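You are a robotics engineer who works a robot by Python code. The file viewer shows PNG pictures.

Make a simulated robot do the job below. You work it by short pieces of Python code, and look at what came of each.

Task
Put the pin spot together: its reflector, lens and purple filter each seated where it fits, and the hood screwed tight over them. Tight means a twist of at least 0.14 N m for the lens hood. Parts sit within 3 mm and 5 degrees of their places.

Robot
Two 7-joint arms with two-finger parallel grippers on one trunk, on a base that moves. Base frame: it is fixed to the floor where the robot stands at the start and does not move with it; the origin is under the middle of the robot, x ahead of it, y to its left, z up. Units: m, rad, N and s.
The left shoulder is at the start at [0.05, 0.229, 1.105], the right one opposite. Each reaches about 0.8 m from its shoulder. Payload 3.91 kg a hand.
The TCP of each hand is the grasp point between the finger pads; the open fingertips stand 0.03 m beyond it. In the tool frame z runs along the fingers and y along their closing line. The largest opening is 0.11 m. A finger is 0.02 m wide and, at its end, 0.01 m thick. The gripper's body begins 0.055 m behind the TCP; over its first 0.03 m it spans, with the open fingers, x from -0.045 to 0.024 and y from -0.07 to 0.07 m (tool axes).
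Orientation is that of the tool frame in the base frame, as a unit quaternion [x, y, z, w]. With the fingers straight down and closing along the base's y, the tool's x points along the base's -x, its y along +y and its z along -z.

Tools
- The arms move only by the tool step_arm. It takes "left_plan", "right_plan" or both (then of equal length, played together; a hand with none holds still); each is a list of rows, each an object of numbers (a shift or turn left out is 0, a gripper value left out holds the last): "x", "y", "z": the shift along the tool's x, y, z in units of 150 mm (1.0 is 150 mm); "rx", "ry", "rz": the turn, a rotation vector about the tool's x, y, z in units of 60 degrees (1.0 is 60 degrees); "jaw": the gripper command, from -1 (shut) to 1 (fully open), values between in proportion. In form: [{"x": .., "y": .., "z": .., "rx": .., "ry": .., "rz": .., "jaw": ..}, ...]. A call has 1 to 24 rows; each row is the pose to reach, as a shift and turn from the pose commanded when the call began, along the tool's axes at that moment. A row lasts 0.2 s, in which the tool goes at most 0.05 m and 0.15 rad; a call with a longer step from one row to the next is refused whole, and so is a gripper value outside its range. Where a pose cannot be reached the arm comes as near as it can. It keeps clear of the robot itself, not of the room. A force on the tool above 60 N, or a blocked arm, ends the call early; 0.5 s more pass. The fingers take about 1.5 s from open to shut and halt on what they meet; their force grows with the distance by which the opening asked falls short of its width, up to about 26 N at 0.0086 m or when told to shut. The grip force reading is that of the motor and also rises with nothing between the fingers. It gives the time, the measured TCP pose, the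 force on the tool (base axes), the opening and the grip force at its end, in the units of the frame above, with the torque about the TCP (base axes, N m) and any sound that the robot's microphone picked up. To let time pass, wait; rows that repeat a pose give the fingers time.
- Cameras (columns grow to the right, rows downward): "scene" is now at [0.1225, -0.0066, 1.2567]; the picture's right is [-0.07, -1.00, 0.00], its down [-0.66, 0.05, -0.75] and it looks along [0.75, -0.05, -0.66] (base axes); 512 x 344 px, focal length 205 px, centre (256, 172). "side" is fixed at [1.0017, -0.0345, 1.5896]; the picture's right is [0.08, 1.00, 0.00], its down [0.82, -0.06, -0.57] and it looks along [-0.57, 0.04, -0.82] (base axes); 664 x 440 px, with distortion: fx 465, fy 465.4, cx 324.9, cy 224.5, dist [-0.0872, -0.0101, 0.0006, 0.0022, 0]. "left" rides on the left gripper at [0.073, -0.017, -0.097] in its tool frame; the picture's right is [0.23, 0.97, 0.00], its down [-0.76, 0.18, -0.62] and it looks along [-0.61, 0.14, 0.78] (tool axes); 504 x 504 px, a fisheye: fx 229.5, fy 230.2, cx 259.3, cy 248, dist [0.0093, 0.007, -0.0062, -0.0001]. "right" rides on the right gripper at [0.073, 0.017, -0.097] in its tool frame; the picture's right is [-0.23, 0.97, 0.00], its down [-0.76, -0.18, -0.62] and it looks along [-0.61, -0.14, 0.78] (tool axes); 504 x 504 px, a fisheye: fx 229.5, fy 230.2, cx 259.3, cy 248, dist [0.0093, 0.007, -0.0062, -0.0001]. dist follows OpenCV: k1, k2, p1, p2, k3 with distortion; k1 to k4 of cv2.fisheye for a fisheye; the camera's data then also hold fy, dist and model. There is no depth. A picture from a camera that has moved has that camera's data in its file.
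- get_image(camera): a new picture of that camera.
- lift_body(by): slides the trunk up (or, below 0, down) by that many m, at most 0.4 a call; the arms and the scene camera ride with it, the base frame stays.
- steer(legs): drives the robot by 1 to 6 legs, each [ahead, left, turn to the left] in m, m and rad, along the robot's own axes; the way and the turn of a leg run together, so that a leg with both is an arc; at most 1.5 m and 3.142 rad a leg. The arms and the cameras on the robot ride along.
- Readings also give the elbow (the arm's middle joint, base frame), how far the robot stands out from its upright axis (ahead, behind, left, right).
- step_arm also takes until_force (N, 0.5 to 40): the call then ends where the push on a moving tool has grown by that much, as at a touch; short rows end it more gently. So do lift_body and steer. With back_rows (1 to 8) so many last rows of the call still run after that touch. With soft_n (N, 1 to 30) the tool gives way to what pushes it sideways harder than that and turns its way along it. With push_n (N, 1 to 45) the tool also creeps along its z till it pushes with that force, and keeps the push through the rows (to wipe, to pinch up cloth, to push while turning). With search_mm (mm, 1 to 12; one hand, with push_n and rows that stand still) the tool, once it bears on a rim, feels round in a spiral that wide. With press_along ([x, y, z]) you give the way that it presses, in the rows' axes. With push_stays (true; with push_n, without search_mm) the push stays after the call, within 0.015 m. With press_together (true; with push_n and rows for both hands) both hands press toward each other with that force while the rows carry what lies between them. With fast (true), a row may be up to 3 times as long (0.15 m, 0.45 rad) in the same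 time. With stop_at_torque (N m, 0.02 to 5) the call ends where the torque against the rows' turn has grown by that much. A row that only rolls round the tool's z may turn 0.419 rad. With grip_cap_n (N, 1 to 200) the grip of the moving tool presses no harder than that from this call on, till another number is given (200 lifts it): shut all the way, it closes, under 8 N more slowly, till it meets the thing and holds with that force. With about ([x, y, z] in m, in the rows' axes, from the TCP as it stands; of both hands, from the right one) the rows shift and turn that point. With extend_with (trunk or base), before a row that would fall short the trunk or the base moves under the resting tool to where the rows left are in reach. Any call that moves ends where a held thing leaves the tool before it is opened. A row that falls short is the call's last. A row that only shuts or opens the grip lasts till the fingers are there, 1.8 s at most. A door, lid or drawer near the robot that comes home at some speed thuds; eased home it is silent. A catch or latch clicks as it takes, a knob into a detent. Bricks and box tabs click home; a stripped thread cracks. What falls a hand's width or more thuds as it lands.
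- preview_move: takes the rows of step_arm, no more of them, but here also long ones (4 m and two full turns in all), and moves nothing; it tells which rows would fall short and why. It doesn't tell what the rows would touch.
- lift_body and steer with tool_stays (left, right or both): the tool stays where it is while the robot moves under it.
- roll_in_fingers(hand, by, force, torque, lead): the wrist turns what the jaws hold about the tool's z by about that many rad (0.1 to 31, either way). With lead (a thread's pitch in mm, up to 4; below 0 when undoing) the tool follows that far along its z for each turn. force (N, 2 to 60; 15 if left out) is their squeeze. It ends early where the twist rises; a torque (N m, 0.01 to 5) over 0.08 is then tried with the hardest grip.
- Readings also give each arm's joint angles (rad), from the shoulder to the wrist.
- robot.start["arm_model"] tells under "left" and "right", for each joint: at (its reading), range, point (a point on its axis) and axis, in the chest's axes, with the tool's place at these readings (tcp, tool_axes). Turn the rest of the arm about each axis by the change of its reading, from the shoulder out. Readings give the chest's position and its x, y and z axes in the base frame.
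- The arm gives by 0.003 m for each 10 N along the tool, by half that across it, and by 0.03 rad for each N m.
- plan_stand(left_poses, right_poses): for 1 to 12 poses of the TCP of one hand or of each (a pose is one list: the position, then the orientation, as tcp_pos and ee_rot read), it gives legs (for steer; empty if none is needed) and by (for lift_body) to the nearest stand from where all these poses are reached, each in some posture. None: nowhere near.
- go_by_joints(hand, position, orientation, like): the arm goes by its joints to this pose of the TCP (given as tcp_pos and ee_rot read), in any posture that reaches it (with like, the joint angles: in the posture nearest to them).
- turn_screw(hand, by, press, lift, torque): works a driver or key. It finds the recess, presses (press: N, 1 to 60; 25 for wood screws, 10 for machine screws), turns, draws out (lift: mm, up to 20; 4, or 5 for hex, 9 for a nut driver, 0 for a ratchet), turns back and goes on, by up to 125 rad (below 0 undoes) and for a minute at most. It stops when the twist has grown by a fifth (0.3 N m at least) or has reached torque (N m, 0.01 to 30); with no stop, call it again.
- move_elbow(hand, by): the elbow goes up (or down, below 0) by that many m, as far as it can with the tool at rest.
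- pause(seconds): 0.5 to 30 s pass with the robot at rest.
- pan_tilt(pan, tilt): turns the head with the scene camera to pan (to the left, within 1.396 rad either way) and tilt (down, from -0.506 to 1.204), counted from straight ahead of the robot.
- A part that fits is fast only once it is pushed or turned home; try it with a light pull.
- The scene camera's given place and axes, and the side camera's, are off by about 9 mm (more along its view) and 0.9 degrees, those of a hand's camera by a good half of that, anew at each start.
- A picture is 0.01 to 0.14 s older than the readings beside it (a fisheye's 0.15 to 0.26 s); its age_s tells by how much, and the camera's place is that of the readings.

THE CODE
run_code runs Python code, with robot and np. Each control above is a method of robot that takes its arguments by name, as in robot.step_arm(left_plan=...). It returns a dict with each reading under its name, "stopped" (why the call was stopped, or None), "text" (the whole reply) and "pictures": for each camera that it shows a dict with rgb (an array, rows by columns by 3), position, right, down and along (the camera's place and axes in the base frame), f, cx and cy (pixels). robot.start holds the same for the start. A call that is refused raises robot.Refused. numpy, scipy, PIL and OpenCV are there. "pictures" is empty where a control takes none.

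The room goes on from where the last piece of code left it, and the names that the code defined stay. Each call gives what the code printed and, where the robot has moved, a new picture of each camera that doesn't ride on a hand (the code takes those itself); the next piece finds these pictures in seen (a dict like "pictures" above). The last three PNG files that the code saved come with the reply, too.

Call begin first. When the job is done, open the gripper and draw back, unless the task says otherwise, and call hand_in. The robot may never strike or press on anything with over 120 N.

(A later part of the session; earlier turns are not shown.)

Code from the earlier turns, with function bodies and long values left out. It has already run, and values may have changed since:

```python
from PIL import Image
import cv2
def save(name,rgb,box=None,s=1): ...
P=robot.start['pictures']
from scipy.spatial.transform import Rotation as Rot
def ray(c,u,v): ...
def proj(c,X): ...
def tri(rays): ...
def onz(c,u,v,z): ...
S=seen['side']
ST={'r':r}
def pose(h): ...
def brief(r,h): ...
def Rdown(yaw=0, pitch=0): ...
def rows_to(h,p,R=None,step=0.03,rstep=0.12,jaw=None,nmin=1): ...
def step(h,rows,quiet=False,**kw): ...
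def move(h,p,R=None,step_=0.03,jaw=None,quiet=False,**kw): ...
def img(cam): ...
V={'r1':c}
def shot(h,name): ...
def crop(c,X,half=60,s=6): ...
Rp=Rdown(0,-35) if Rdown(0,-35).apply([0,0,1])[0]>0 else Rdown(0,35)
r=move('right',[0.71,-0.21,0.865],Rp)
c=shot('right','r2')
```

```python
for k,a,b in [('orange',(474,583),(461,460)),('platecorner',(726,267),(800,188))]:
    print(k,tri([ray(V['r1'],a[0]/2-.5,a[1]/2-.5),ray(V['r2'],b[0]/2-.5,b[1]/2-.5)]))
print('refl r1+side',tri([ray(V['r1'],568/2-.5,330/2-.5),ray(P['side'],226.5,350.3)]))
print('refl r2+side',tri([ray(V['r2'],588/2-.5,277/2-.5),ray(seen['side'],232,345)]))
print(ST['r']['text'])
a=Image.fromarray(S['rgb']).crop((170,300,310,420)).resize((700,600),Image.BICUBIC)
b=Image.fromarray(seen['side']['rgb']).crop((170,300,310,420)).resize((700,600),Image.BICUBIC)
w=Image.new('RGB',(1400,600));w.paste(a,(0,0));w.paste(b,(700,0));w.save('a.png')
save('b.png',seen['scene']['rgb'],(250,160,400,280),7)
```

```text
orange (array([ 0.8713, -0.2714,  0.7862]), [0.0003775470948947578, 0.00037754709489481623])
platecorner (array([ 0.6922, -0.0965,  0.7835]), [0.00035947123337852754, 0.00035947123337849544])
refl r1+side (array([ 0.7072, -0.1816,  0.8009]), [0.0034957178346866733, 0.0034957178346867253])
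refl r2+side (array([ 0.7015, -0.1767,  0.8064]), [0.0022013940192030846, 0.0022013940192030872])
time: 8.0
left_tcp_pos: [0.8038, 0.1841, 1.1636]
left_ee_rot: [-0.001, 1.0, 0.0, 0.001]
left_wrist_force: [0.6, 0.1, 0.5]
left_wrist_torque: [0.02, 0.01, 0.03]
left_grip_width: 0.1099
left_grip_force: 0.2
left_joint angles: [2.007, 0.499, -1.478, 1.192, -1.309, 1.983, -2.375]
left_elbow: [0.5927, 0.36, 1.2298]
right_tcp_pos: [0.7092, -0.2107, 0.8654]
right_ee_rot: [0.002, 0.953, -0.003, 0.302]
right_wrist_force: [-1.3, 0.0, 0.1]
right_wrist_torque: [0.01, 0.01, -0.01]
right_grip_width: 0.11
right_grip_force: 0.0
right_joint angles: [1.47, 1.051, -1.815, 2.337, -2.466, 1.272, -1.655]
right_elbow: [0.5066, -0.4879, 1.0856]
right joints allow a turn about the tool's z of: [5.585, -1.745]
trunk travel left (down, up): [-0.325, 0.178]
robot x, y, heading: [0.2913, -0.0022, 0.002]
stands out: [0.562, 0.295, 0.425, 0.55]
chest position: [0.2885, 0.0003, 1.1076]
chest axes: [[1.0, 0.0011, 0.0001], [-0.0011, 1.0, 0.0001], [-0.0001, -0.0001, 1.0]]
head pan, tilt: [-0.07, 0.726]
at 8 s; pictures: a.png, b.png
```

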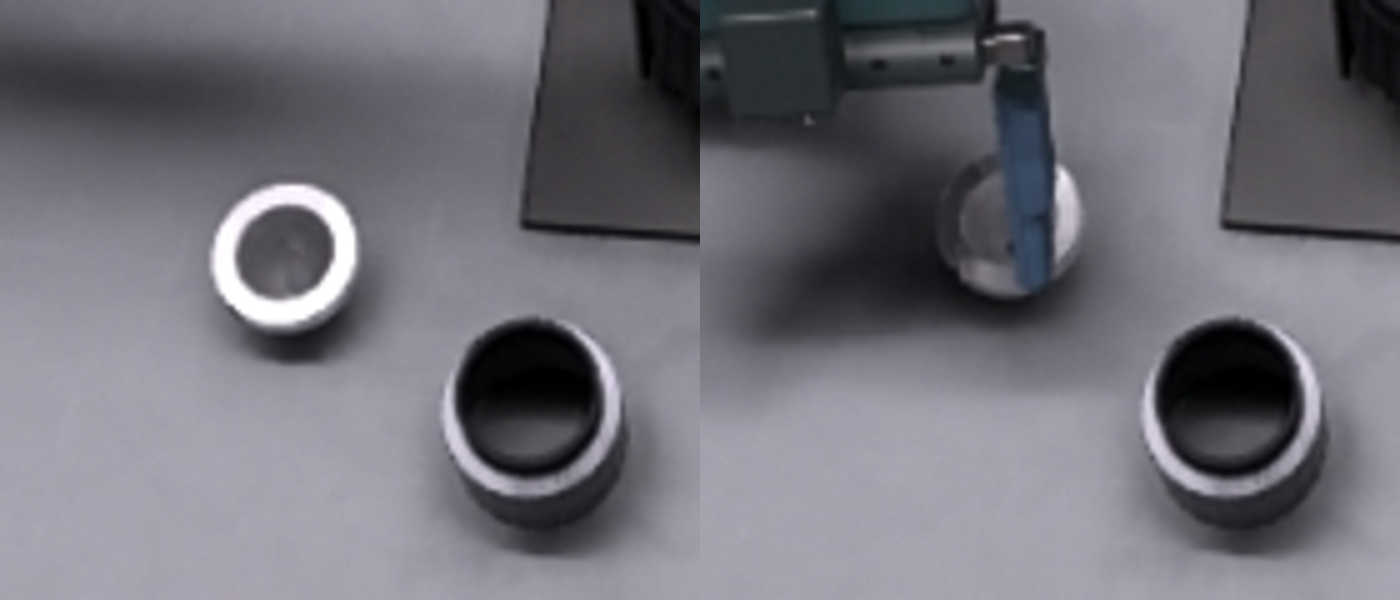

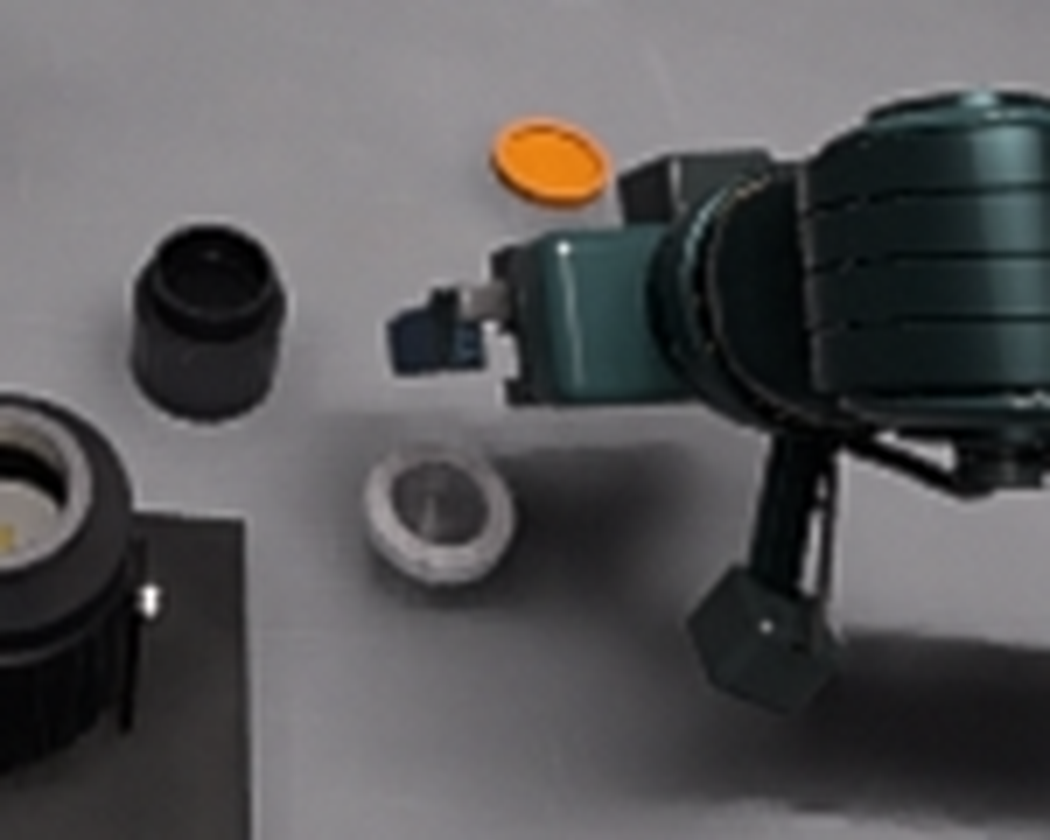

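```python
c0=shot('right','r2b')
r=robot.pause(seconds=1.5);ST['r']=r
c1=shot('right','r2c')
r=move('right',[0.71,-0.21,0.92],Rp,step_=0.015)
c2=shot('right','r3')
s=img('side')
w=Image.new('RGB',(1440,960))
for i,c in enumerate([V['r2'],c0,c1,c2]):
    w.paste(crop(c,[0.70,-0.177,0.80],60,4),(480*(i%3),480*(i//3)))
w.paste(crop(s,[0.70,-0.177,0.80],30,8),(480,480))
w.paste(crop(P['side'],[0.70,-0.177,0.80],30,8),(960,480))
w.save('a.png')
```

```text
right t 10.8 pos [ 0.7105 -0.2098  0.9206] q [-0.003  0.955 -0.001  0.297] F [0.5, -0.3, -0.7] T [0.05, 0.03, 0.0] w 0.11 gf 0.0 stopped None
at 11 s; pictures: scene, side, a.png
```

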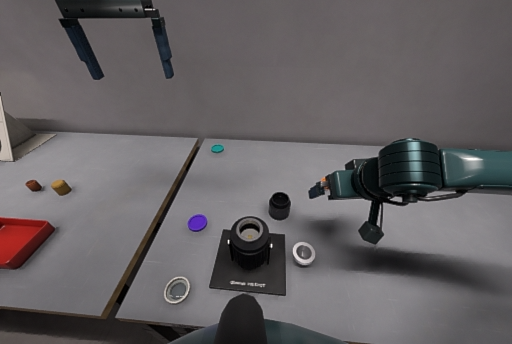

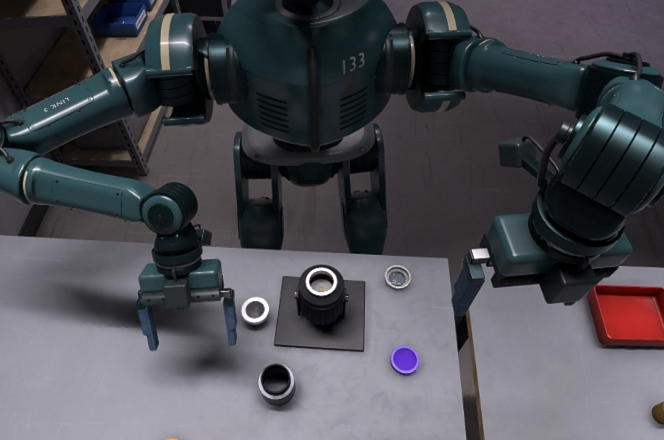

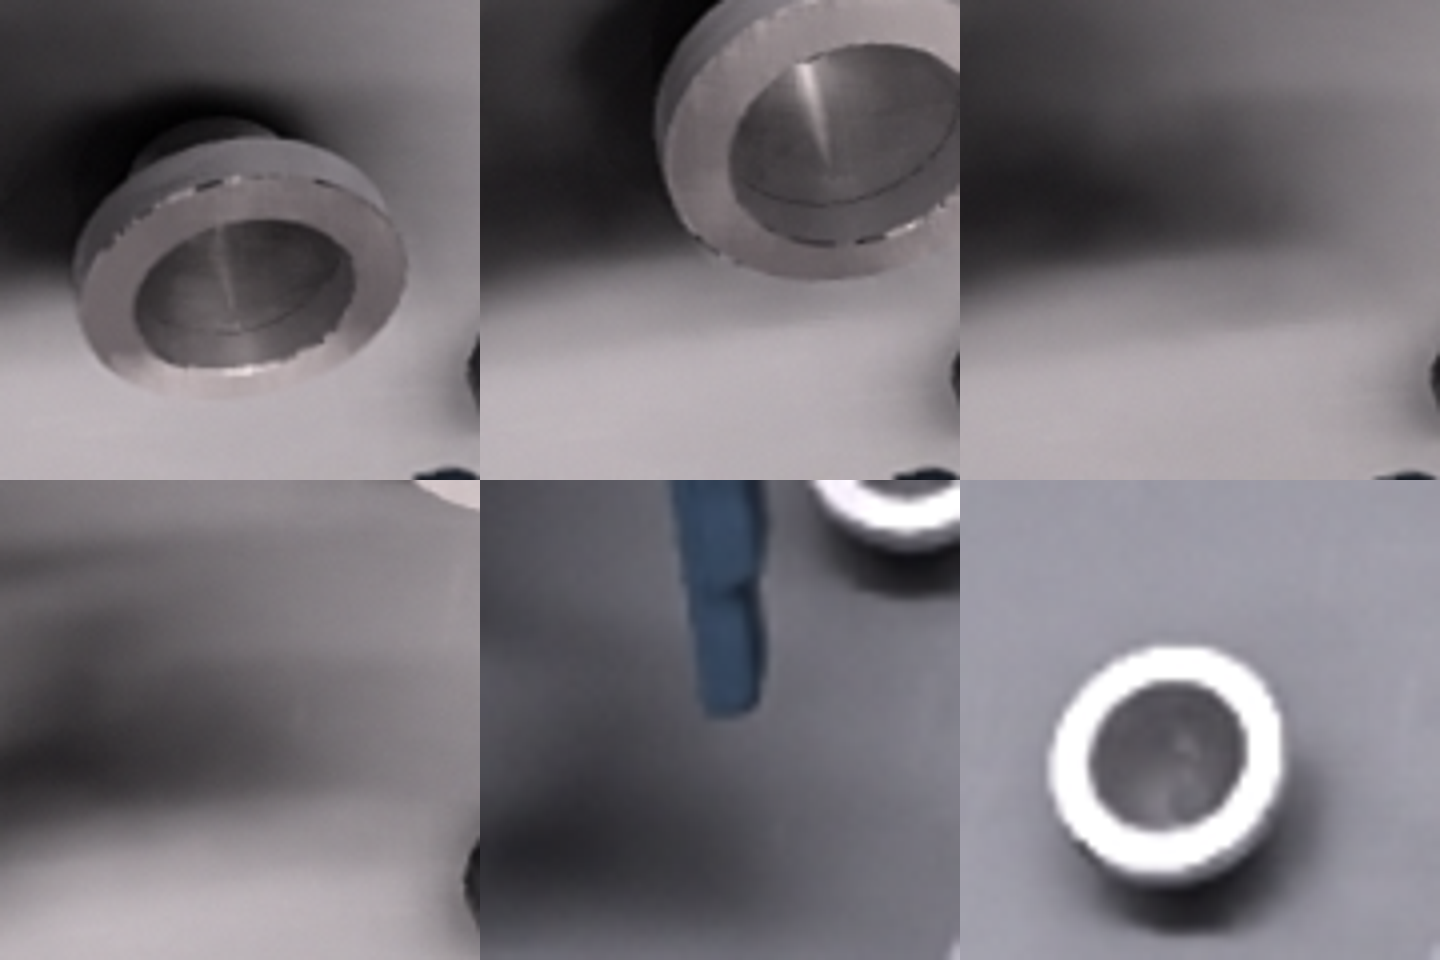

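```python
def refl_px(s):
    g=s['rgb'].astype(float).mean(2)
    m=(g>235).astype(np.uint8); m[:245]=0; m[:,290:]=0; m[:,:150]=0
    n,l,st,ce=cv2.connectedComponentsWithStats(m)
    i=1+np.argmax(st[1:,4]); return ce[i],st[i]
print(refl_px(seen['side']))
for i in range(2):
    r=robot.pause(seconds=0.5);ST['r']=r
    s=img('side');print(r['time'],refl_px(s))
print(r['text'])
save('a.png',s['rgb'],(190,240,450,440),4)
```

```text
(array([255.6435, 309.5648]), array([242, 298,  27,  24, 216], dtype=int32))
11.3 (array([255.5991, 309.53  ]), array([242, 298,  27,  24, 217], dtype=int32))
11.8 (array([255.7454, 309.5509]), array([242, 298,  27,  24, 216], dtype=int32))
time: 11.8
left_tcp_pos: [0.8038, 0.1842, 1.1635]
left_ee_rot: [-0.001, 1.0, 0.0, 0.001]
left_wrist_force: [0.1, 0.2, 0.4]
left_mean force: [-0.46, -0.53, -0.14]
left_wrist_torque: [-0.03, -0.01, 0.03]
left_grip_width: 0.1099
left_grip_force: 0.0
left_joint angles: [2.007, 0.499, -1.478, 1.192, -1.309, 1.984, -2.375]
left_elbow: [0.5927, 0.36, 1.2298]
right_tcp_pos: [0.7109, -0.2098, 0.9204]
right_ee_rot: [-0.002, 0.955, -0.001, 0.297]
right_wrist_force: [0.0, -0.8, -0.2]
right_mean force: [-0.48, 0.08, -0.44]
right_wrist_torque: [-0.03, -0.01, -0.02]
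right_grip_width: 0.11
right_grip_force: 0.1
right_joint angles: [1.588, 1.072, -1.721, 2.374, -2.26, 1.34, -1.738]
right_elbow: [0.5062, -0.4909, 1.1093]
trunk travel left (down, up): [-0.325, 0.178]
robot x, y, heading: [0.2913, -0.0022, 0.002]
stands out: [0.563, 0.295, 0.425, 0.552]
chest position: [0.2886, 0.0003, 1.1076]
chest axes: [[1.0, 0.0011, 0.0], [-0.0011, 1.0, 0.0], [0.0, 0.0, 1.0]]
head pan, tilt: [-0.07, 0.726]
at 12 s; pictures: scene, side, a.png
```

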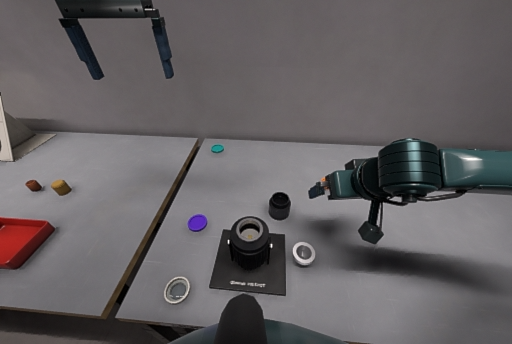

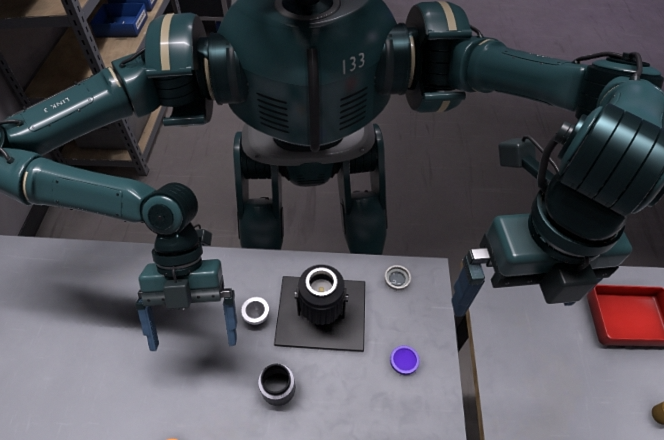

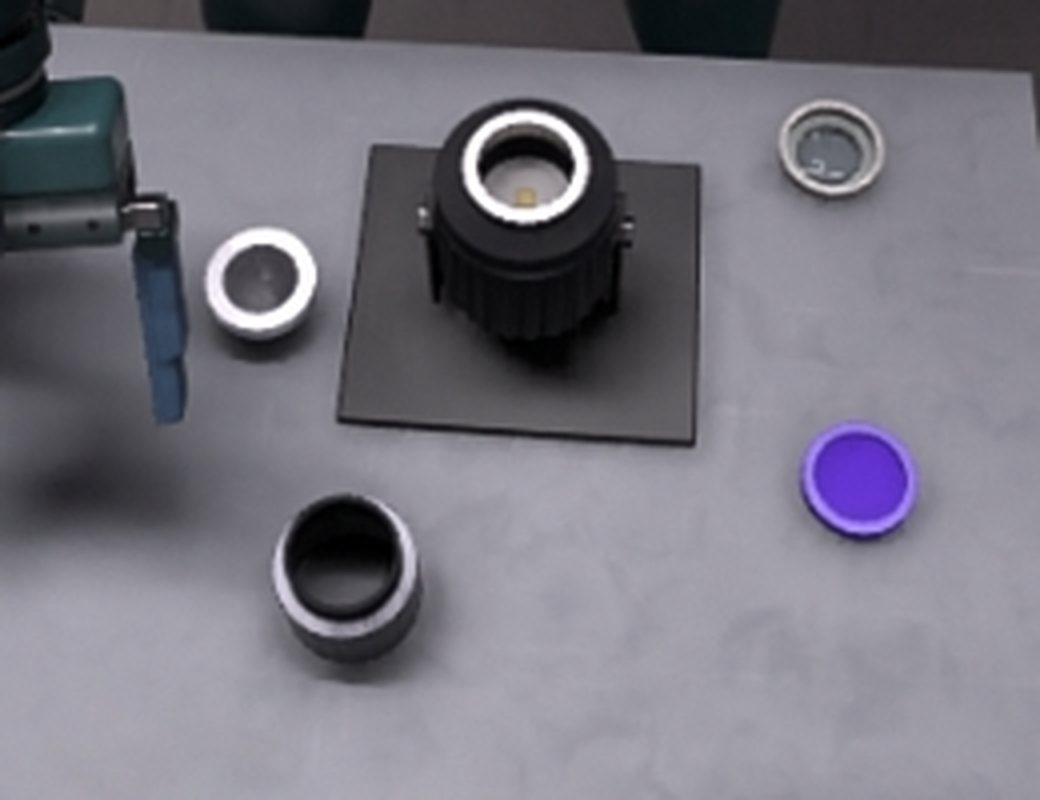

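```python
r=move('right',[0.68,-0.20,0.99],Rdown())
r=move('right',[0.64,-0.13,0.97],Rdown()); shot('right','r4')
r=move('right',[0.64,-0.012,0.97],Rdown()); c=shot('right','r5')
save('a.png',V['r4']['rgb'],None,2);save('b.png',c['rgb'],None,2)
crop(c,[0.637,-0.01,0.90],70,7).save('c.png')
print(r['text'])
```

```text
right t 14.1 pos [ 0.6801 -0.2001  0.9907] q [-0.001  1.     0.003  0.004] F [-0.8, -0.4, -0.5] T [-0.02, -0.02, 0.02] w 0.11 gf 0.0 stopped None
right t 15.7 pos [ 0.639  -0.1302  0.9677] q [ 0.     1.     0.    -0.001] F [-0.4, -0.6, 0.2] T [0.01, 0.0, -0.01] w 0.11 gf 0.0 stopped None
right t 17.0 pos [ 0.6418 -0.0106  0.9726] q [ 0.     1.    -0.001 -0.001] F [-0.5, -0.7, 0.7] T [0.0, -0.03, 0.01] w 0.11 gf 0.0 stopped None
time: 17.0
left_tcp_pos: [0.8038, 0.1838, 1.1638]
left_ee_rot: [-0.001, 1.0, 0.001, 0.001]
left_wrist_force: [-1.3, 0.5, 0.8]
left_wrist_torque: [0.03, -0.01, -0.02]
left_grip_width: 0.1099
left_grip_force: 0.1
left_joint angles: [2.012, 0.496, -1.478, 1.183, -1.307, 1.988, -2.379]
left_elbow: [0.5948, 0.3605, 1.2277]
right_tcp_pos: [0.6418, -0.0106, 0.9726]
right_ee_rot: [0.0, 1.0, -0.001, -0.001]
right_wrist_force: [-0.5, -0.7, 0.7]
right_wrist_torque: [0.0, -0.03, 0.01]
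right_grip_width: 0.11
right_grip_force: 0.0
right_joint angles: [1.772, 0.332, -1.587, 1.943, -1.372, 1.552, -1.532]
right_elbow: [0.6323, -0.3101, 1.1644]
right joints allow a turn about the tool's z of: [5.411, -1.396]
trunk travel left (down, up): [-0.325, 0.178]
robot x, y, heading: [0.2913, -0.0022, 0.002]
stands out: [0.562, 0.295, 0.424, 0.362]
chest position: [0.2883, -0.0004, 1.1053]
chest axes: [[1.0, 0.001, 0.0], [-0.001, 1.0, 0.0002], [0.0, -0.0002, 1.0]]
head pan, tilt: [-0.07, 0.726]
at 17 s; pictures: scene, side, a.png, b.png, c.png
```

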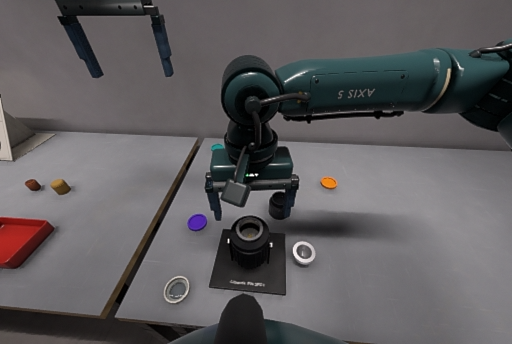

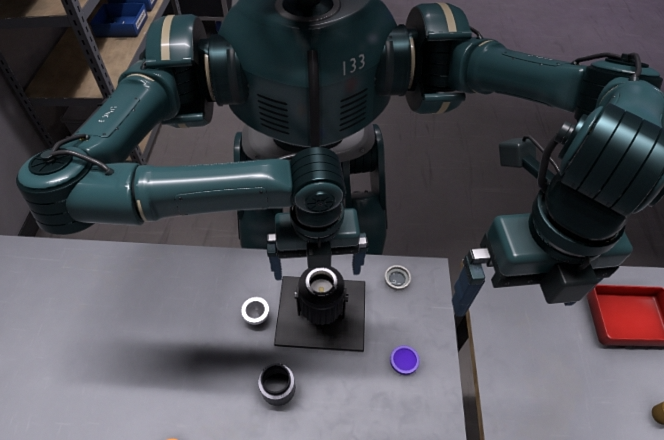

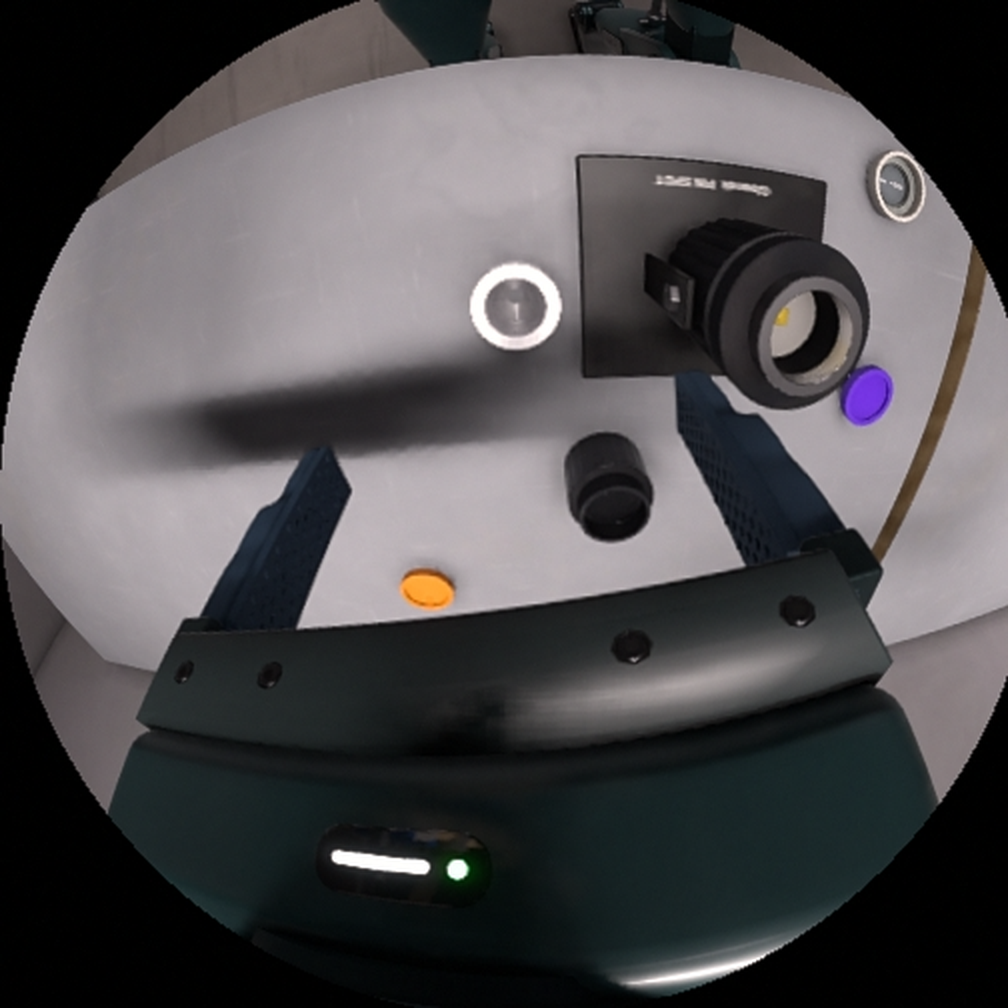

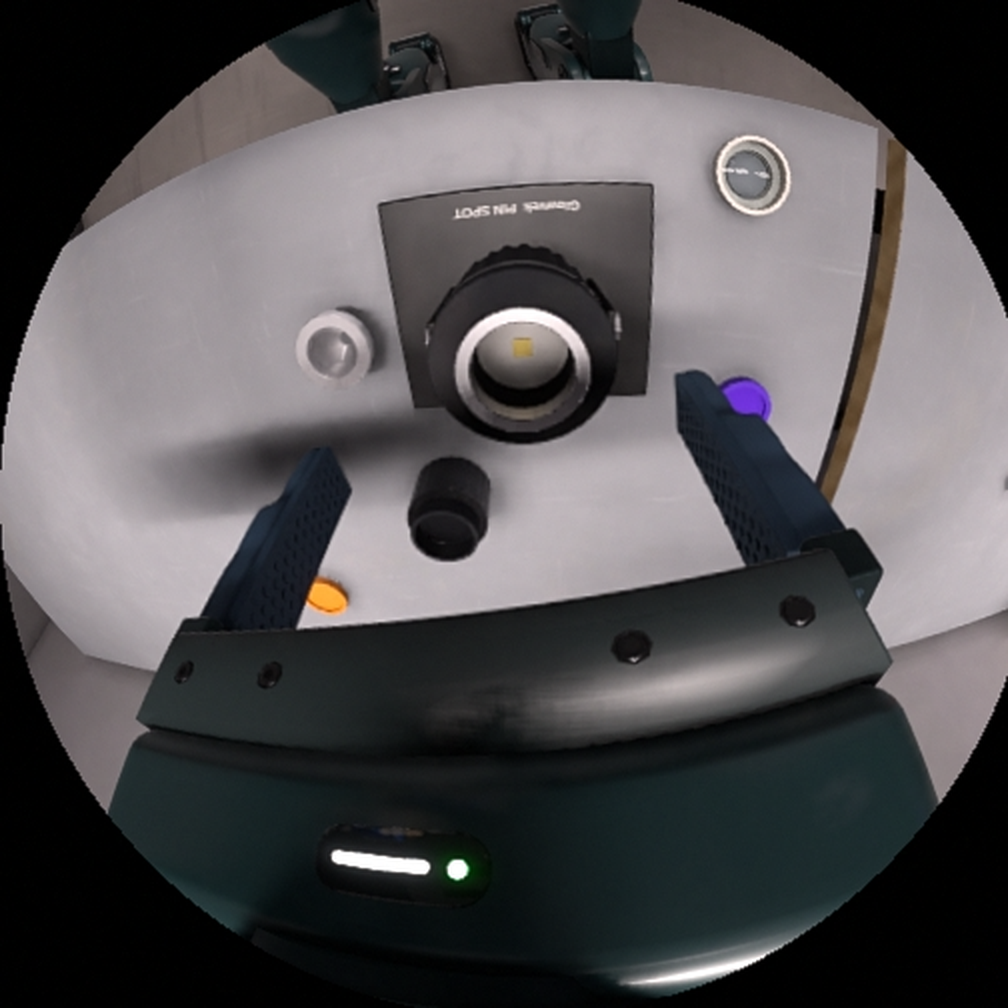

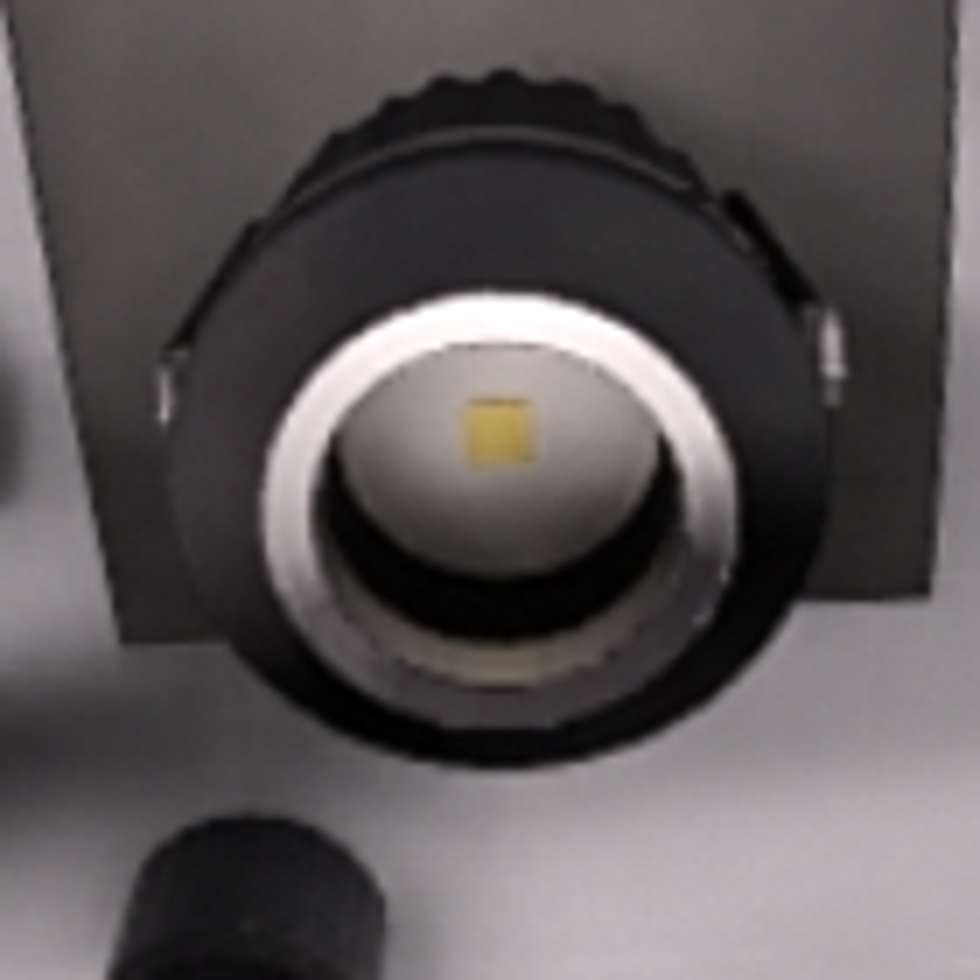

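```python
def shot(h,name):
    r=robot.pause(seconds=0.5);ST['r']=r
    c=img(h);c['tcp']=pose(h);V[name]=c;return c
shot('right','r5')
r=move('right',[0.64,-0.012,0.955],Rdown(60)); shot('right','r6')
r=move('right',[0.64,-0.012,0.955],Rdown(-60)); shot('right','r7')
r=move('right',[0.64,-0.012,0.955],Rdown(-120)); shot('right','r8')
r=move('right',[0.64,-0.012,0.955],Rdown(-179)); shot('right','r9')
r=move('right',[0.62,-0.06,1.0],Rdown(-120)); shot('right','r10')
r=move('right',[0.70,-0.03,1.0],Rdown(-30)); shot('right','r11')
w=Image.new('RGB',(1512,1008))
for i,k in enumerate(['r6','r7','r8','r9','r10','r11']): w.paste(Image.fromarray(V[k]['rgb']),(504*(i%3),504*(i//3)))
w.save('a.png')
```

```text
right t 19.7 pos [ 0.64   -0.0121  0.9549] q [-0.498  0.867  0.    -0.002] F [-0.7, 0.4, 0.7] T [0.01, -0.04, -0.02] w 0.11 gf 0.1 stopped None
right t 24.1 pos [ 0.64   -0.012   0.9528] q [0.499 0.867 0.003 0.   ] F [0.5, -0.1, 0.3] T [0.0, -0.01, -0.03] w 0.11 gf 0.1 stopped None
right t 26.8 pos [ 0.6394 -0.0104  0.9549] q [ 0.867  0.499 -0.002  0.003] F [-0.3, 0.6, -0.3] T [-0.02, 0.02, -0.03] w 0.11 gf 0.0 stopped None
right t 29.5 pos [ 0.6408 -0.0131  0.9574] q [ 1.     0.007 -0.001  0.002] F [-0.3, 0.1, 1.1] T [0.0, -0.01, 0.0] w 0.11 gf 0.1 stopped None
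right t 32.1 pos [ 0.6194 -0.0601  0.9988] q [0.866 0.5   0.002 0.   ] F [0.0, -0.1, 0.3] T [0.01, 0.0, 0.01] w 0.11 gf 0.0 stopped None
right t 35.8 pos [ 0.7008 -0.0287  1.0001] q [ 0.255  0.967 -0.005 -0.001] F [0.6, 0.5, -0.6] T [0.01, 0.0, -0.03] w 0.11 gf 0.1 stopped None
at 36 s; pictures: scene, side, a.png
```

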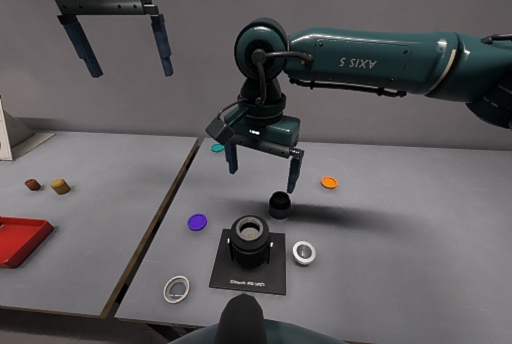

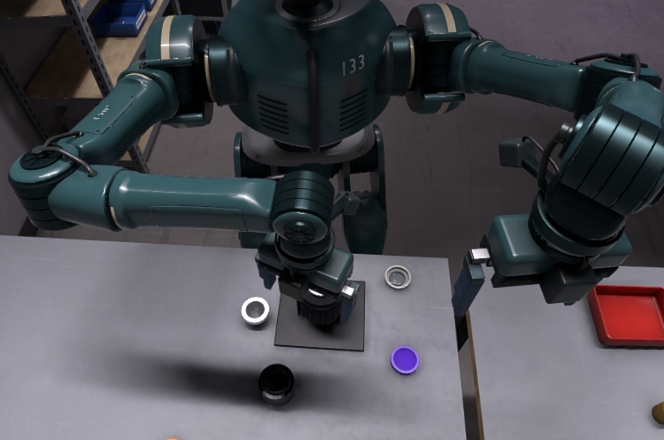

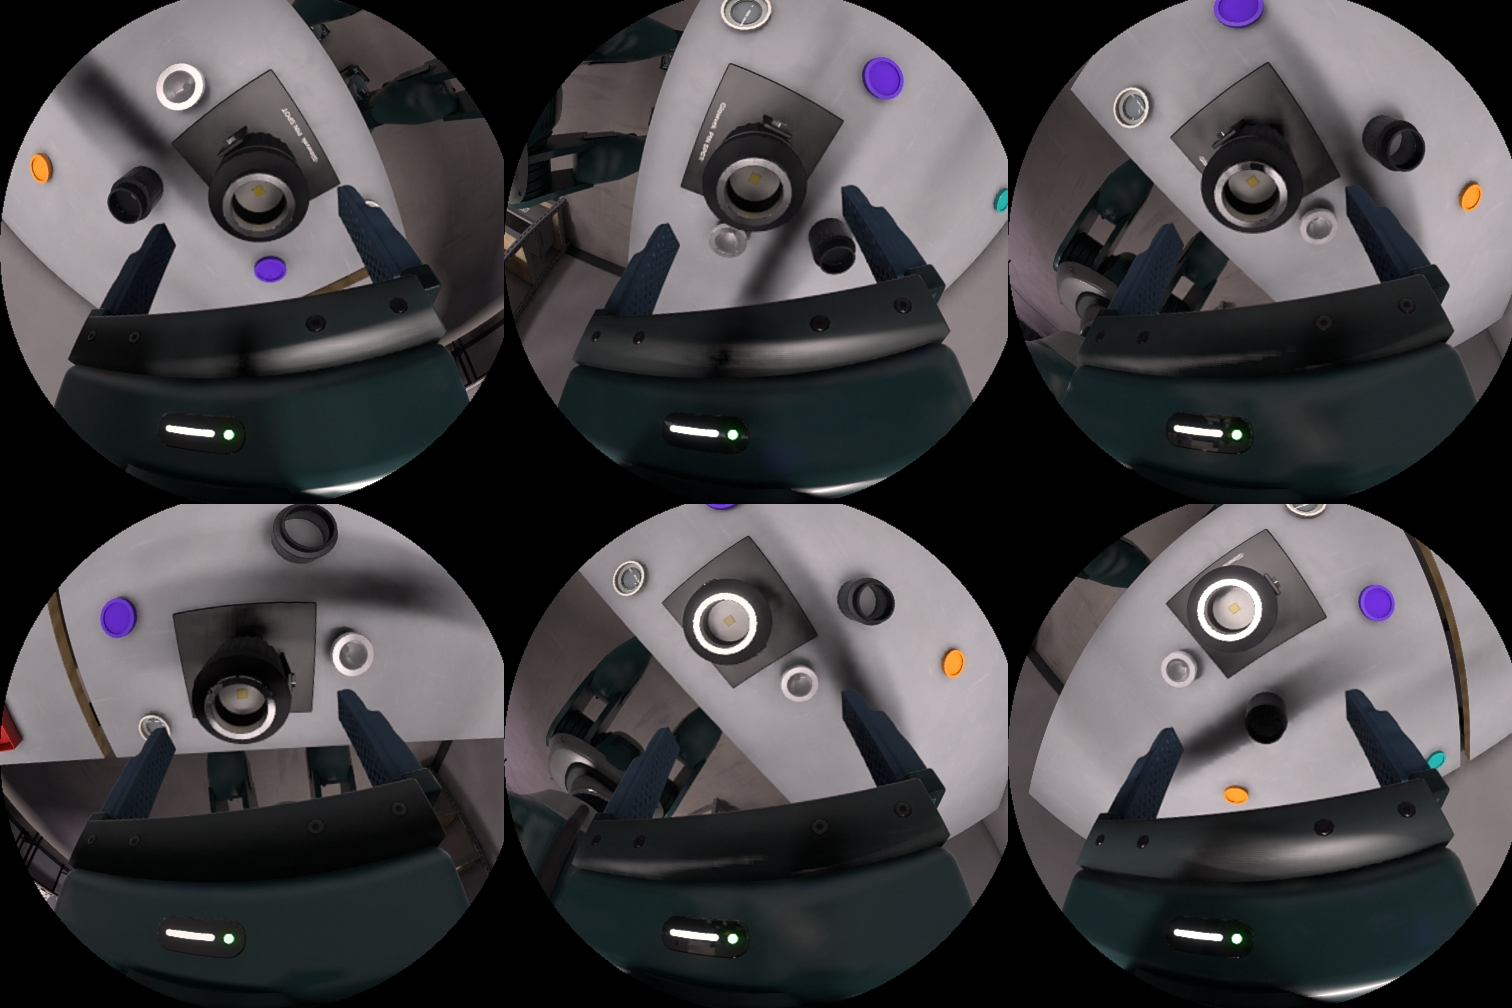

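```python
from scipy.optimize import least_squares
def blob(c,kind,X0,rad):
    rgb=c['rgb'].astype(float);u,v=proj(c,X0)[0]
    R_,G,B=rgb[...,0],rgb[...,1],rgb[...,2]
    if kind=='purple': s=(B-G)/(B+G+10)
    elif kind=='orange': s=(R_-B)/(R_+B+10)
    elif kind=='led': s=((R_+G)/2-B)/((R_+G)/2+B+10)
    elif kind=='teal': s=(G-R_)/(G+R_+10)
    yy,xx=np.mgrid[:rgb.shape[0],:rgb.shape[1]]
    win=(xx-u)**2+(yy-v)**2<rad**2
    if win.sum()<10: return None
    val=cv2.GaussianBlur(s,(0,0),0.7)
    bg=np.median(val[win]) if kind=='led' else 0
    mx=np.percentile(val[win],99)
    if mx-bg<0.12: return None
    m=((val>(bg+mx)/2*(1 if kind=='led' else 0.7))&win).astype(np.uint8)
    n,l,st,ce=cv2.connectedComponentsWithStats(m)
    i=1+np.argmax(st[1:,4]);return ce[i],st[i,4]
X0={'led':[0.638,-0.011,0.875],'purple':[0.742,0.127,0.785],'orange':[0.871,-0.271,0.785]}
use={'led':['r5','r6','r7','r8','r9','r10','r11'],'purple':['r6','r7','r9','r11'],'orange':['r2b','r3','r6','r8','r10','r11']}
obs=[]
for k in use:
    for n in use[k]:
        b=blob(V[n],k,X0[k],14 if k=='led' else 35)
        print(k,n,b,proj(V[n],X0[k])[0])
        if b: obs.append((k,n,b[0]))
cor={'nr':{'r6':(272,69),'r7':(681-504,186),'r10':(734-504,688-504),'r11':(1166-1008,603-504),'r5':(379/2,204/2)},
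'nl':{'r7':(730-504,63),'r8':(1171-1008,137),'r10':(662-504,603-504),'r11':(1266-1008,529-504),'r5':(653/2,184/2)},
'fl':{'r7':(844-504,121),'r8':(1269-1008,62),'r9':(173,615-504),'r10':(749-504,536-504),'r11':(1327-1008,617-504),'r5':(646/2,394/2)},
'fr':{'r6':(172,143),'r8':(1340-1008,176),'r9':(316,603-504),'r10':(818-504,636-504),'r11':(1227-1008,678-504),'r5':(414/2,408/2)}}
for k in cor:
    for n,p in cor[k].items():
        g=cv2.cvtColor(V[n]['rgb'],cv2.COLOR_RGB2GRAY)
        pp=cv2.cornerSubPix(g,np.array([[p]],np.float32)-0.5,(4,4),(-1,-1),(3,40,0.001))[0,0]
        obs.append((k,n,pp.astype(float)))
X0.update({'nr':[0.556,-0.078,0.783],'nl':[0.58,0.08,0.783],'fl':[0.716,0.06,0.783],'fr':[0.692,-0.097,0.783]})
def corr(c,e):
    M=np.stack([c['right'],c['down'],c['along']],1)
    U,_,Wt=np.linalg.svd(M);M=U@Wt
    M2=M@Rot.from_rotvec(e[3:6]).as_matrix()
    d=dict(c);d['position']=c['position']+M@e[:3];d['right'],d['down'],d['along']=M2.T
    return d
keys=list(X0)
def res(x):
    out=[]
    for k,n,p in obs:
        i=keys.index(k);out+=list((proj(corr(V[n],x[:6]),x[6+3*i:9+3*i])[0]-p)*(1 if k in use else 0.5))
    return np.array(out+list(x[:3]/0.005*0.3)+list(x[3:6]/0.01*0.3))
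sol=least_squares(res,np.r_[np.zeros(6),np.concatenate([X0[k] for k in keys])],loss='soft_l1',f_scale=0.5,x_scale=0.001)
print(sol.x[:6]);print({k:sol.x[6+3*i:9+3*i] for i,k in enumerate(keys)})
for (k,n,p),e in zip(obs,res(sol.x)[:-6].reshape(-1,2)): print(k,n,e.round(2),end=' | ')
print(np.sqrt(np.diag(np.linalg.inv(sol.jac.T@sol.jac)))[:9]*0.4)
E={'right':sol.x[:6].copy()}
```

```text
led r5 (array([258.9474, 173.0395]), np.int32(76)) [258.1629 173.0937]
led r6 (array([258.3974, 190.5897]), np.int32(78)) [262.0263 184.6645]
led r7 (array([250.5663, 178.506 ]), np.int32(83)) [255.4527 186.3371]
led r8 (array([247.5   , 182.2333]), np.int32(30)) [258.7865 186.0298]
led r9 (array([245.087 , 189.0435]), np.int32(23)) [257.6194 188.2654]
led r10 (array([226.6923, 117.0769]), np.int32(39)) [237.4393 121.3777]
led r11 (array([225.7733, 103.9467]), np.int32(75)) [228.6884 109.2296]
purple r6 (array([269.8521, 268.973 ]), np.int32(703)) [272.6706 264.7242]
purple r7 (array([378.6211,  77.8746]), np.int32(1396)) [378.7498  84.2589]
purple r9 (array([117.9331, 113.2483]), np.int32(1180)) [127.457  112.2882]
purple r11 (array([368.3418,  98.6028]), np.int32(1065)) [367.8944 101.0378]
orange r2b (array([230.4566, 229.0404]), np.int32(668)) [230.3452 228.3798]
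orange r3 (array([225.5444, 196.639 ]), np.int32(698)) [226.2774 195.038 ]
orange r6 (array([ 40.4915, 167.4783]), np.int32(529)) [ 42.1501 166.3833]
orange r8 (array([462.114, 196.44 ]), np.int32(500)) [464.0852 197.7802]
orange r10 (array([448.7204, 158.6963]), np.int32(540)) [450.5347 160.4767]
orange r11 (array([227.7423, 290.6031]), np.int32(388)) [230.9037 290.7323]
[ 0.0056  0.0054 -0.001   0.008   0.0021 -0.0005]
{'led': array([ 0.6387, -0.0057,  0.885 ]), 'purple': array([0.7435, 0.1328, 0.7925]), 'orange': array([ 0.8681, -0.2652,  0.7928]), 'nr': array([ 0.5569, -0.073 ,  0.7926]), 'nl': array([0.582 , 0.0846, 0.7976]), 'fl': array([0.7193, 0.0641, 0.7937]), 'fr': array([ 0.6941, -0.0948,  0.7926])}
led r5 [-1.57 -0.28] | led r6 [ 0.27 -0.45] | led r7 [0.06 2.7 ] | led r8 [-0.04 -0.45] | led r9 [-1.38  0.55] | led r10 [-0.01 -1.14] | led r11 [0.07 0.53] | purple r6 [ 0.69 -0.14] | purple r7 [-0.22  0.8 ] | purple r9 [-0.16 -0.14] | purple r11 [ 0.34 -0.09] | orange r2b [-0.72  1.02] | orange r3 [ 0.18 -0.42] | orange r6 [-0.1   0.06] | orange r8 [-0.09  0.09] | orange r10 [-0.93 -0.26] | orange r11 [0.45 0.22] | nr r6 [0.24 0.03] | nr r7 [0.05 0.57] | nr r10 [ 0.19 -0.3 ] | nr r11 [ 0.27 -0.09] | nr r5 [-0.23 -0.31] | nl r7 [-0.22  0.32] | nl r8 [0.48 0.14] | nl r10 [-0.06 -0.21] | nl r11 [ 0.43 -0.23] | nl r5 [ 0.17 -0.17] | fl r7 [-0.11  0.22] | fl r8 [0.61 0.07] | fl r9 [-0.07  0.13] | fl r10 [0.02 0.05] | fl r11 [ 0.34 -0.19] | fl r5 [ 0.24 -0.31] | fr r6 [0.17 0.3 ] | fr r8 [0.41 0.01] | fr r9 [ 0.04 -0.2 ] | fr r10 [-0.18  0.26] | fr r11 [-0.02 -0.16] | fr r5 [-0.13 -0.19] | [0.0005 0.0016 0.0018 0.003  0.0029 0.003  0.0002 0.0002 0.0025]
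at 36 s; pictures: none, as the robot has not moved
```

```python
def rect(c,ctr,z,half=0.04,res_=0.0002):
    # top-down resample on plane z : image up = +x, image right = -y
    n=int(round(2*half/res_));g=(np.arange(n)-(n-1)/2)*res_
    A,B=np.meshgrid(g,g)
    X=np.stack([ctr[0]-B.ravel(),ctr[1]-A.ravel(),np.full(n*n,z)],1)
    uv=proj(c,X).astype(np.float32)
    return cv2.remap(c['rgb'],uv[:,0].reshape(n,n),uv[:,1].reshape(n,n),cv2.INTER_CUBIC)
def C(n):
    c=V[n] if isinstance(n,str) else n
    return corr(c,E['right' if n[0]=='r' else 'left' if n[0]=='l' else 'side'])
def sheet(ims,cols,name='a.png',gamma=1):
    ims=[np.array(i) for i in ims];h,w_=ims[0].shape[:2]
    W=np.zeros((h*int(np.ceil(len(ims)/cols)),w_*cols,3),np.uint8)
    for i,m in enumerate(ims): W[h*(i//cols):h*(i//cols+1),w_*(i%cols):w_*(i%cols+1)]=m
    if gamma!=1: W=(255*(W/255.)**gamma).astype(np.uint8)
    Image.fromarray(W).save(name)
def cross(m,radii=(),res_=0.0002):
    m=m.copy();n=m.shape[0];c_=(n-1)/2
    cv2.line(m,(int(c_)-8,int(c_)),(int(c_)+8,int(c_)),(255,0,0),1);cv2.line(m,(int(c_),int(c_)-8),(int(c_),int(c_)+8),(255,0,0),1)
    for r_ in radii:
        for a in np.arange(0,360,6): cv2.circle(m,(int(round(c_+r_/res_*np.cos(np.radians(a)))),int(round(c_+r_/res_*np.sin(np.radians(a))))),1,(255,0,0),-1)
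    return m
names=['r4','r5','r6','r7','r8','r9','r10','r11']
sheet([cross(rect(C(n),[0.6387,-0.0057],0.91,0.036),(0.02,0.025)) for n in names],4,'a.png',0.7)
sheet([cross(rect(C(n),[0.6387,-0.0057],0.885,0.018,0.0001)) for n in names],4,'b.png')
```

```text
at 36 s; pictures: a.png, b.png
```

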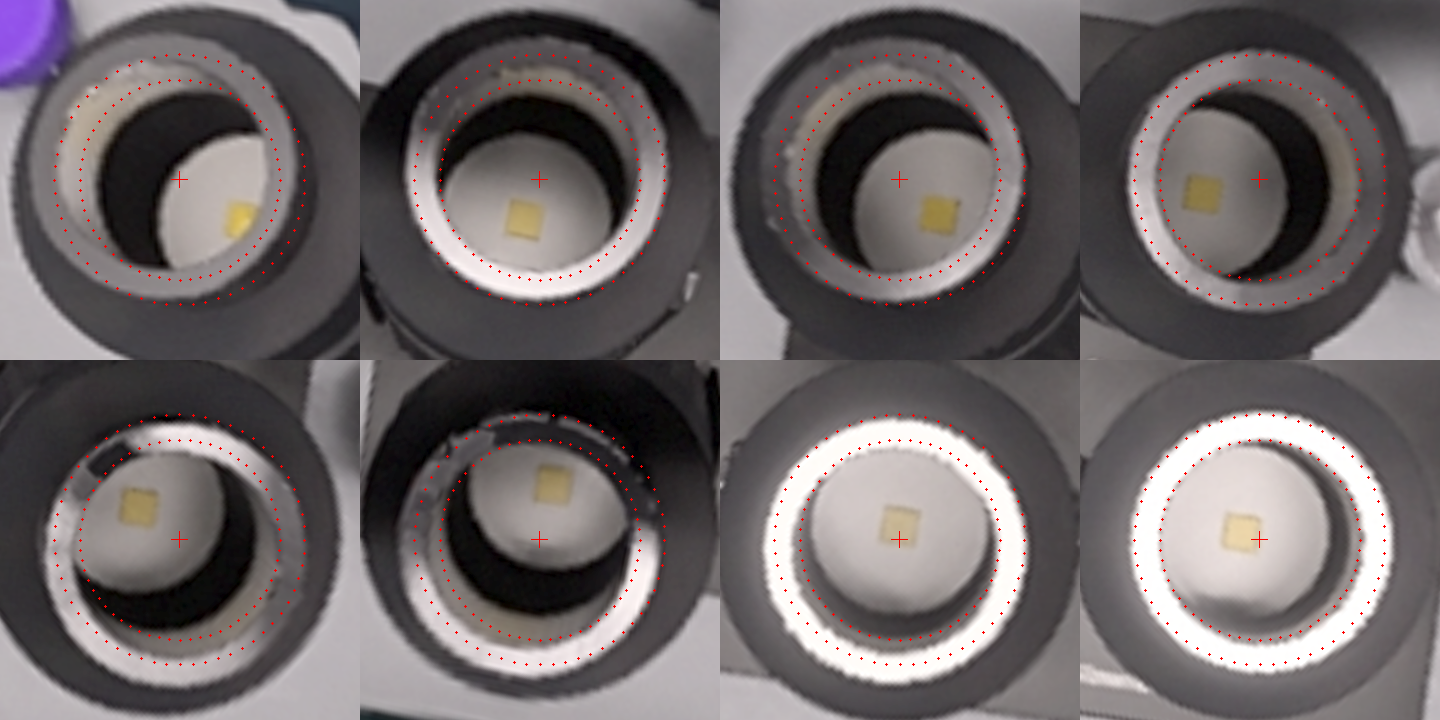

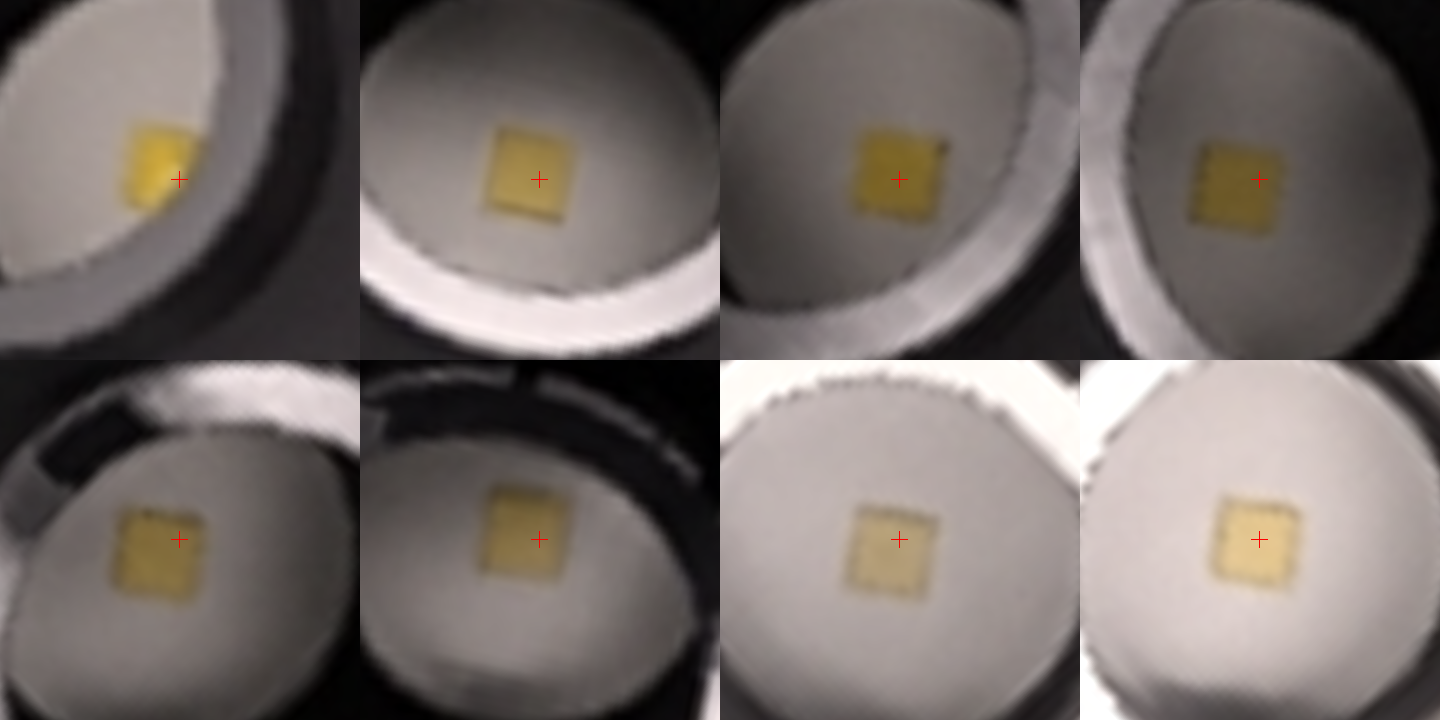

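```python
def unrect(ctr,z,px,py,half,res_):
    n=int(round(2*half/res_));return np.array([ctr[0]-(py-(n-1)/2)*res_,ctr[1]-(px-(n-1)/2)*res_,z])
ledpx={'r5':(170,175),'r6':(179,175),'r7':(157,189),'r8':(159,195),'r9':(165,173),'r10':(171,193),'r11':(177,183)}
obs=[o for o in obs if o[0]!='led']
for n,p in ledpx.items(): obs.append(('led',n,proj(C(n),unrect([0.6387,-0.0057],0.885,*p,0.018,0.0001))[0]))
sol=least_squares(res,sol.x,loss='soft_l1',f_scale=0.7,x_scale=0.001)
print(sol.x[:6]);print({k:sol.x[6+3*i:9+3*i] for i,k in enumerate(keys)})
for (k,n,p),e in zip(obs,res(sol.x)[:-6].reshape(-1,2)): print(k,n,e.round(2),end=' | ')
E['right']=sol.x[:6].copy();LED=sol.x[6:9].copy()
sheet([cross(rect(C(n),LED,0.915,0.036),(0.0195,0.0255)) for n in names],4,'a.png',0.7)
for n in names: print(n,V[n]['tcp'][0],V[n]['position'], V[n]['tcp'][1].inv().apply(V[n]['position']-V[n]['tcp'][0]))
```

```text
[ 0.0072  0.0048 -0.0013  0.0066 -0.0013 -0.0021]
{'led': array([ 0.6386, -0.0045,  0.8833]), 'purple': array([0.7441, 0.1335, 0.7912]), 'orange': array([ 0.8682, -0.265 ,  0.7927]), 'nr': array([ 0.5564, -0.073 ,  0.791 ]), 'nl': array([0.5821, 0.0852, 0.7965]), 'fl': array([0.7199, 0.0644, 0.7922]), 'fr': array([ 0.6943, -0.0953,  0.7912])}
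purple r6 [ 0.41 -0.23] | purple r7 [-0.39  0.6 ] | purple r9 [-0.33 -0.08] | purple r11 [0.43 0.01] | orange r2b [-0.92  1.08] | orange r3 [ 0.08 -0.35] | orange r6 [0.4  0.26] | orange r8 [0.12 0.28] | orange r10 [-0.71 -0.21] | orange r11 [0.5  0.03] | nr r6 [0.05 0.08] | nr r7 [-0.05  0.38] | nr r10 [ 0.04 -0.33] | nr r11 [ 0.3  -0.06] | nr r5 [-0.29 -0.34] | nl r7 [-0.36  0.32] | nl r8 [0.34 0.04] | nl r10 [-0.13 -0.22] | nl r11 [ 0.4  -0.17] | nl r5 [ 0.09 -0.1 ] | fl r7 [-0.25  0.22] | fl r8 [0.4  0.01] | fl r9 [-0.23  0.07] | fl r10 [-0.07  0.06] | fl r11 [ 0.3  -0.06] | fl r5 [ 0.09 -0.26] | fr r6 [0.01 0.29] | fr r8 [ 0.25 -0.01] | fr r9 [-0.17 -0.26] | fr r10 [-0.25  0.32] | fr r11 [-0.08 -0.09] | fr r5 [-0.25 -0.24] | led r5 [-0.87 -0.84] | led r6 [0.38 0.13] | led r7 [-0.47  1.31] | led r8 [ 1.06 -0.62] | led r9 [-0.33  0.46] | led r10 [ 0.12 -0.83] | led r11 [ 0.3  -0.13] | r4 [ 0.639  -0.1302  0.9677] [ 0.5666 -0.1134  1.0667] [ 0.0726  0.0168 -0.0989]
r5 [ 0.6412 -0.012   0.9726] [0.5702 0.0061 1.0701] [ 0.0712  0.0181 -0.0974]
r6 [ 0.6399 -0.0121  0.9551] [ 0.5893 -0.0669  1.0529] [ 0.0733  0.0164 -0.0974]
r7 [ 0.64  -0.012  0.953] [0.6179 0.0605 1.051 ] [ 0.074   0.0182 -0.0977]
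r8 [ 0.6393 -0.0102  0.9548] [0.6909 0.0451 1.0543] [ 0.0735  0.0174 -0.0996]
r9 [ 0.6408 -0.013   0.9576] [ 0.7153 -0.0286  1.0536] [ 0.0739  0.0168 -0.0963]
r10 [ 0.6194 -0.06    0.9985] [ 0.6709 -0.0057  1.0983] [ 0.0734  0.017  -0.0994]
r11 [ 0.7007 -0.0288  1.0003] [0.6469 0.0217 1.0968] [ 0.0719  0.0162 -0.0966]
at 36 s; pictures: a.png
```

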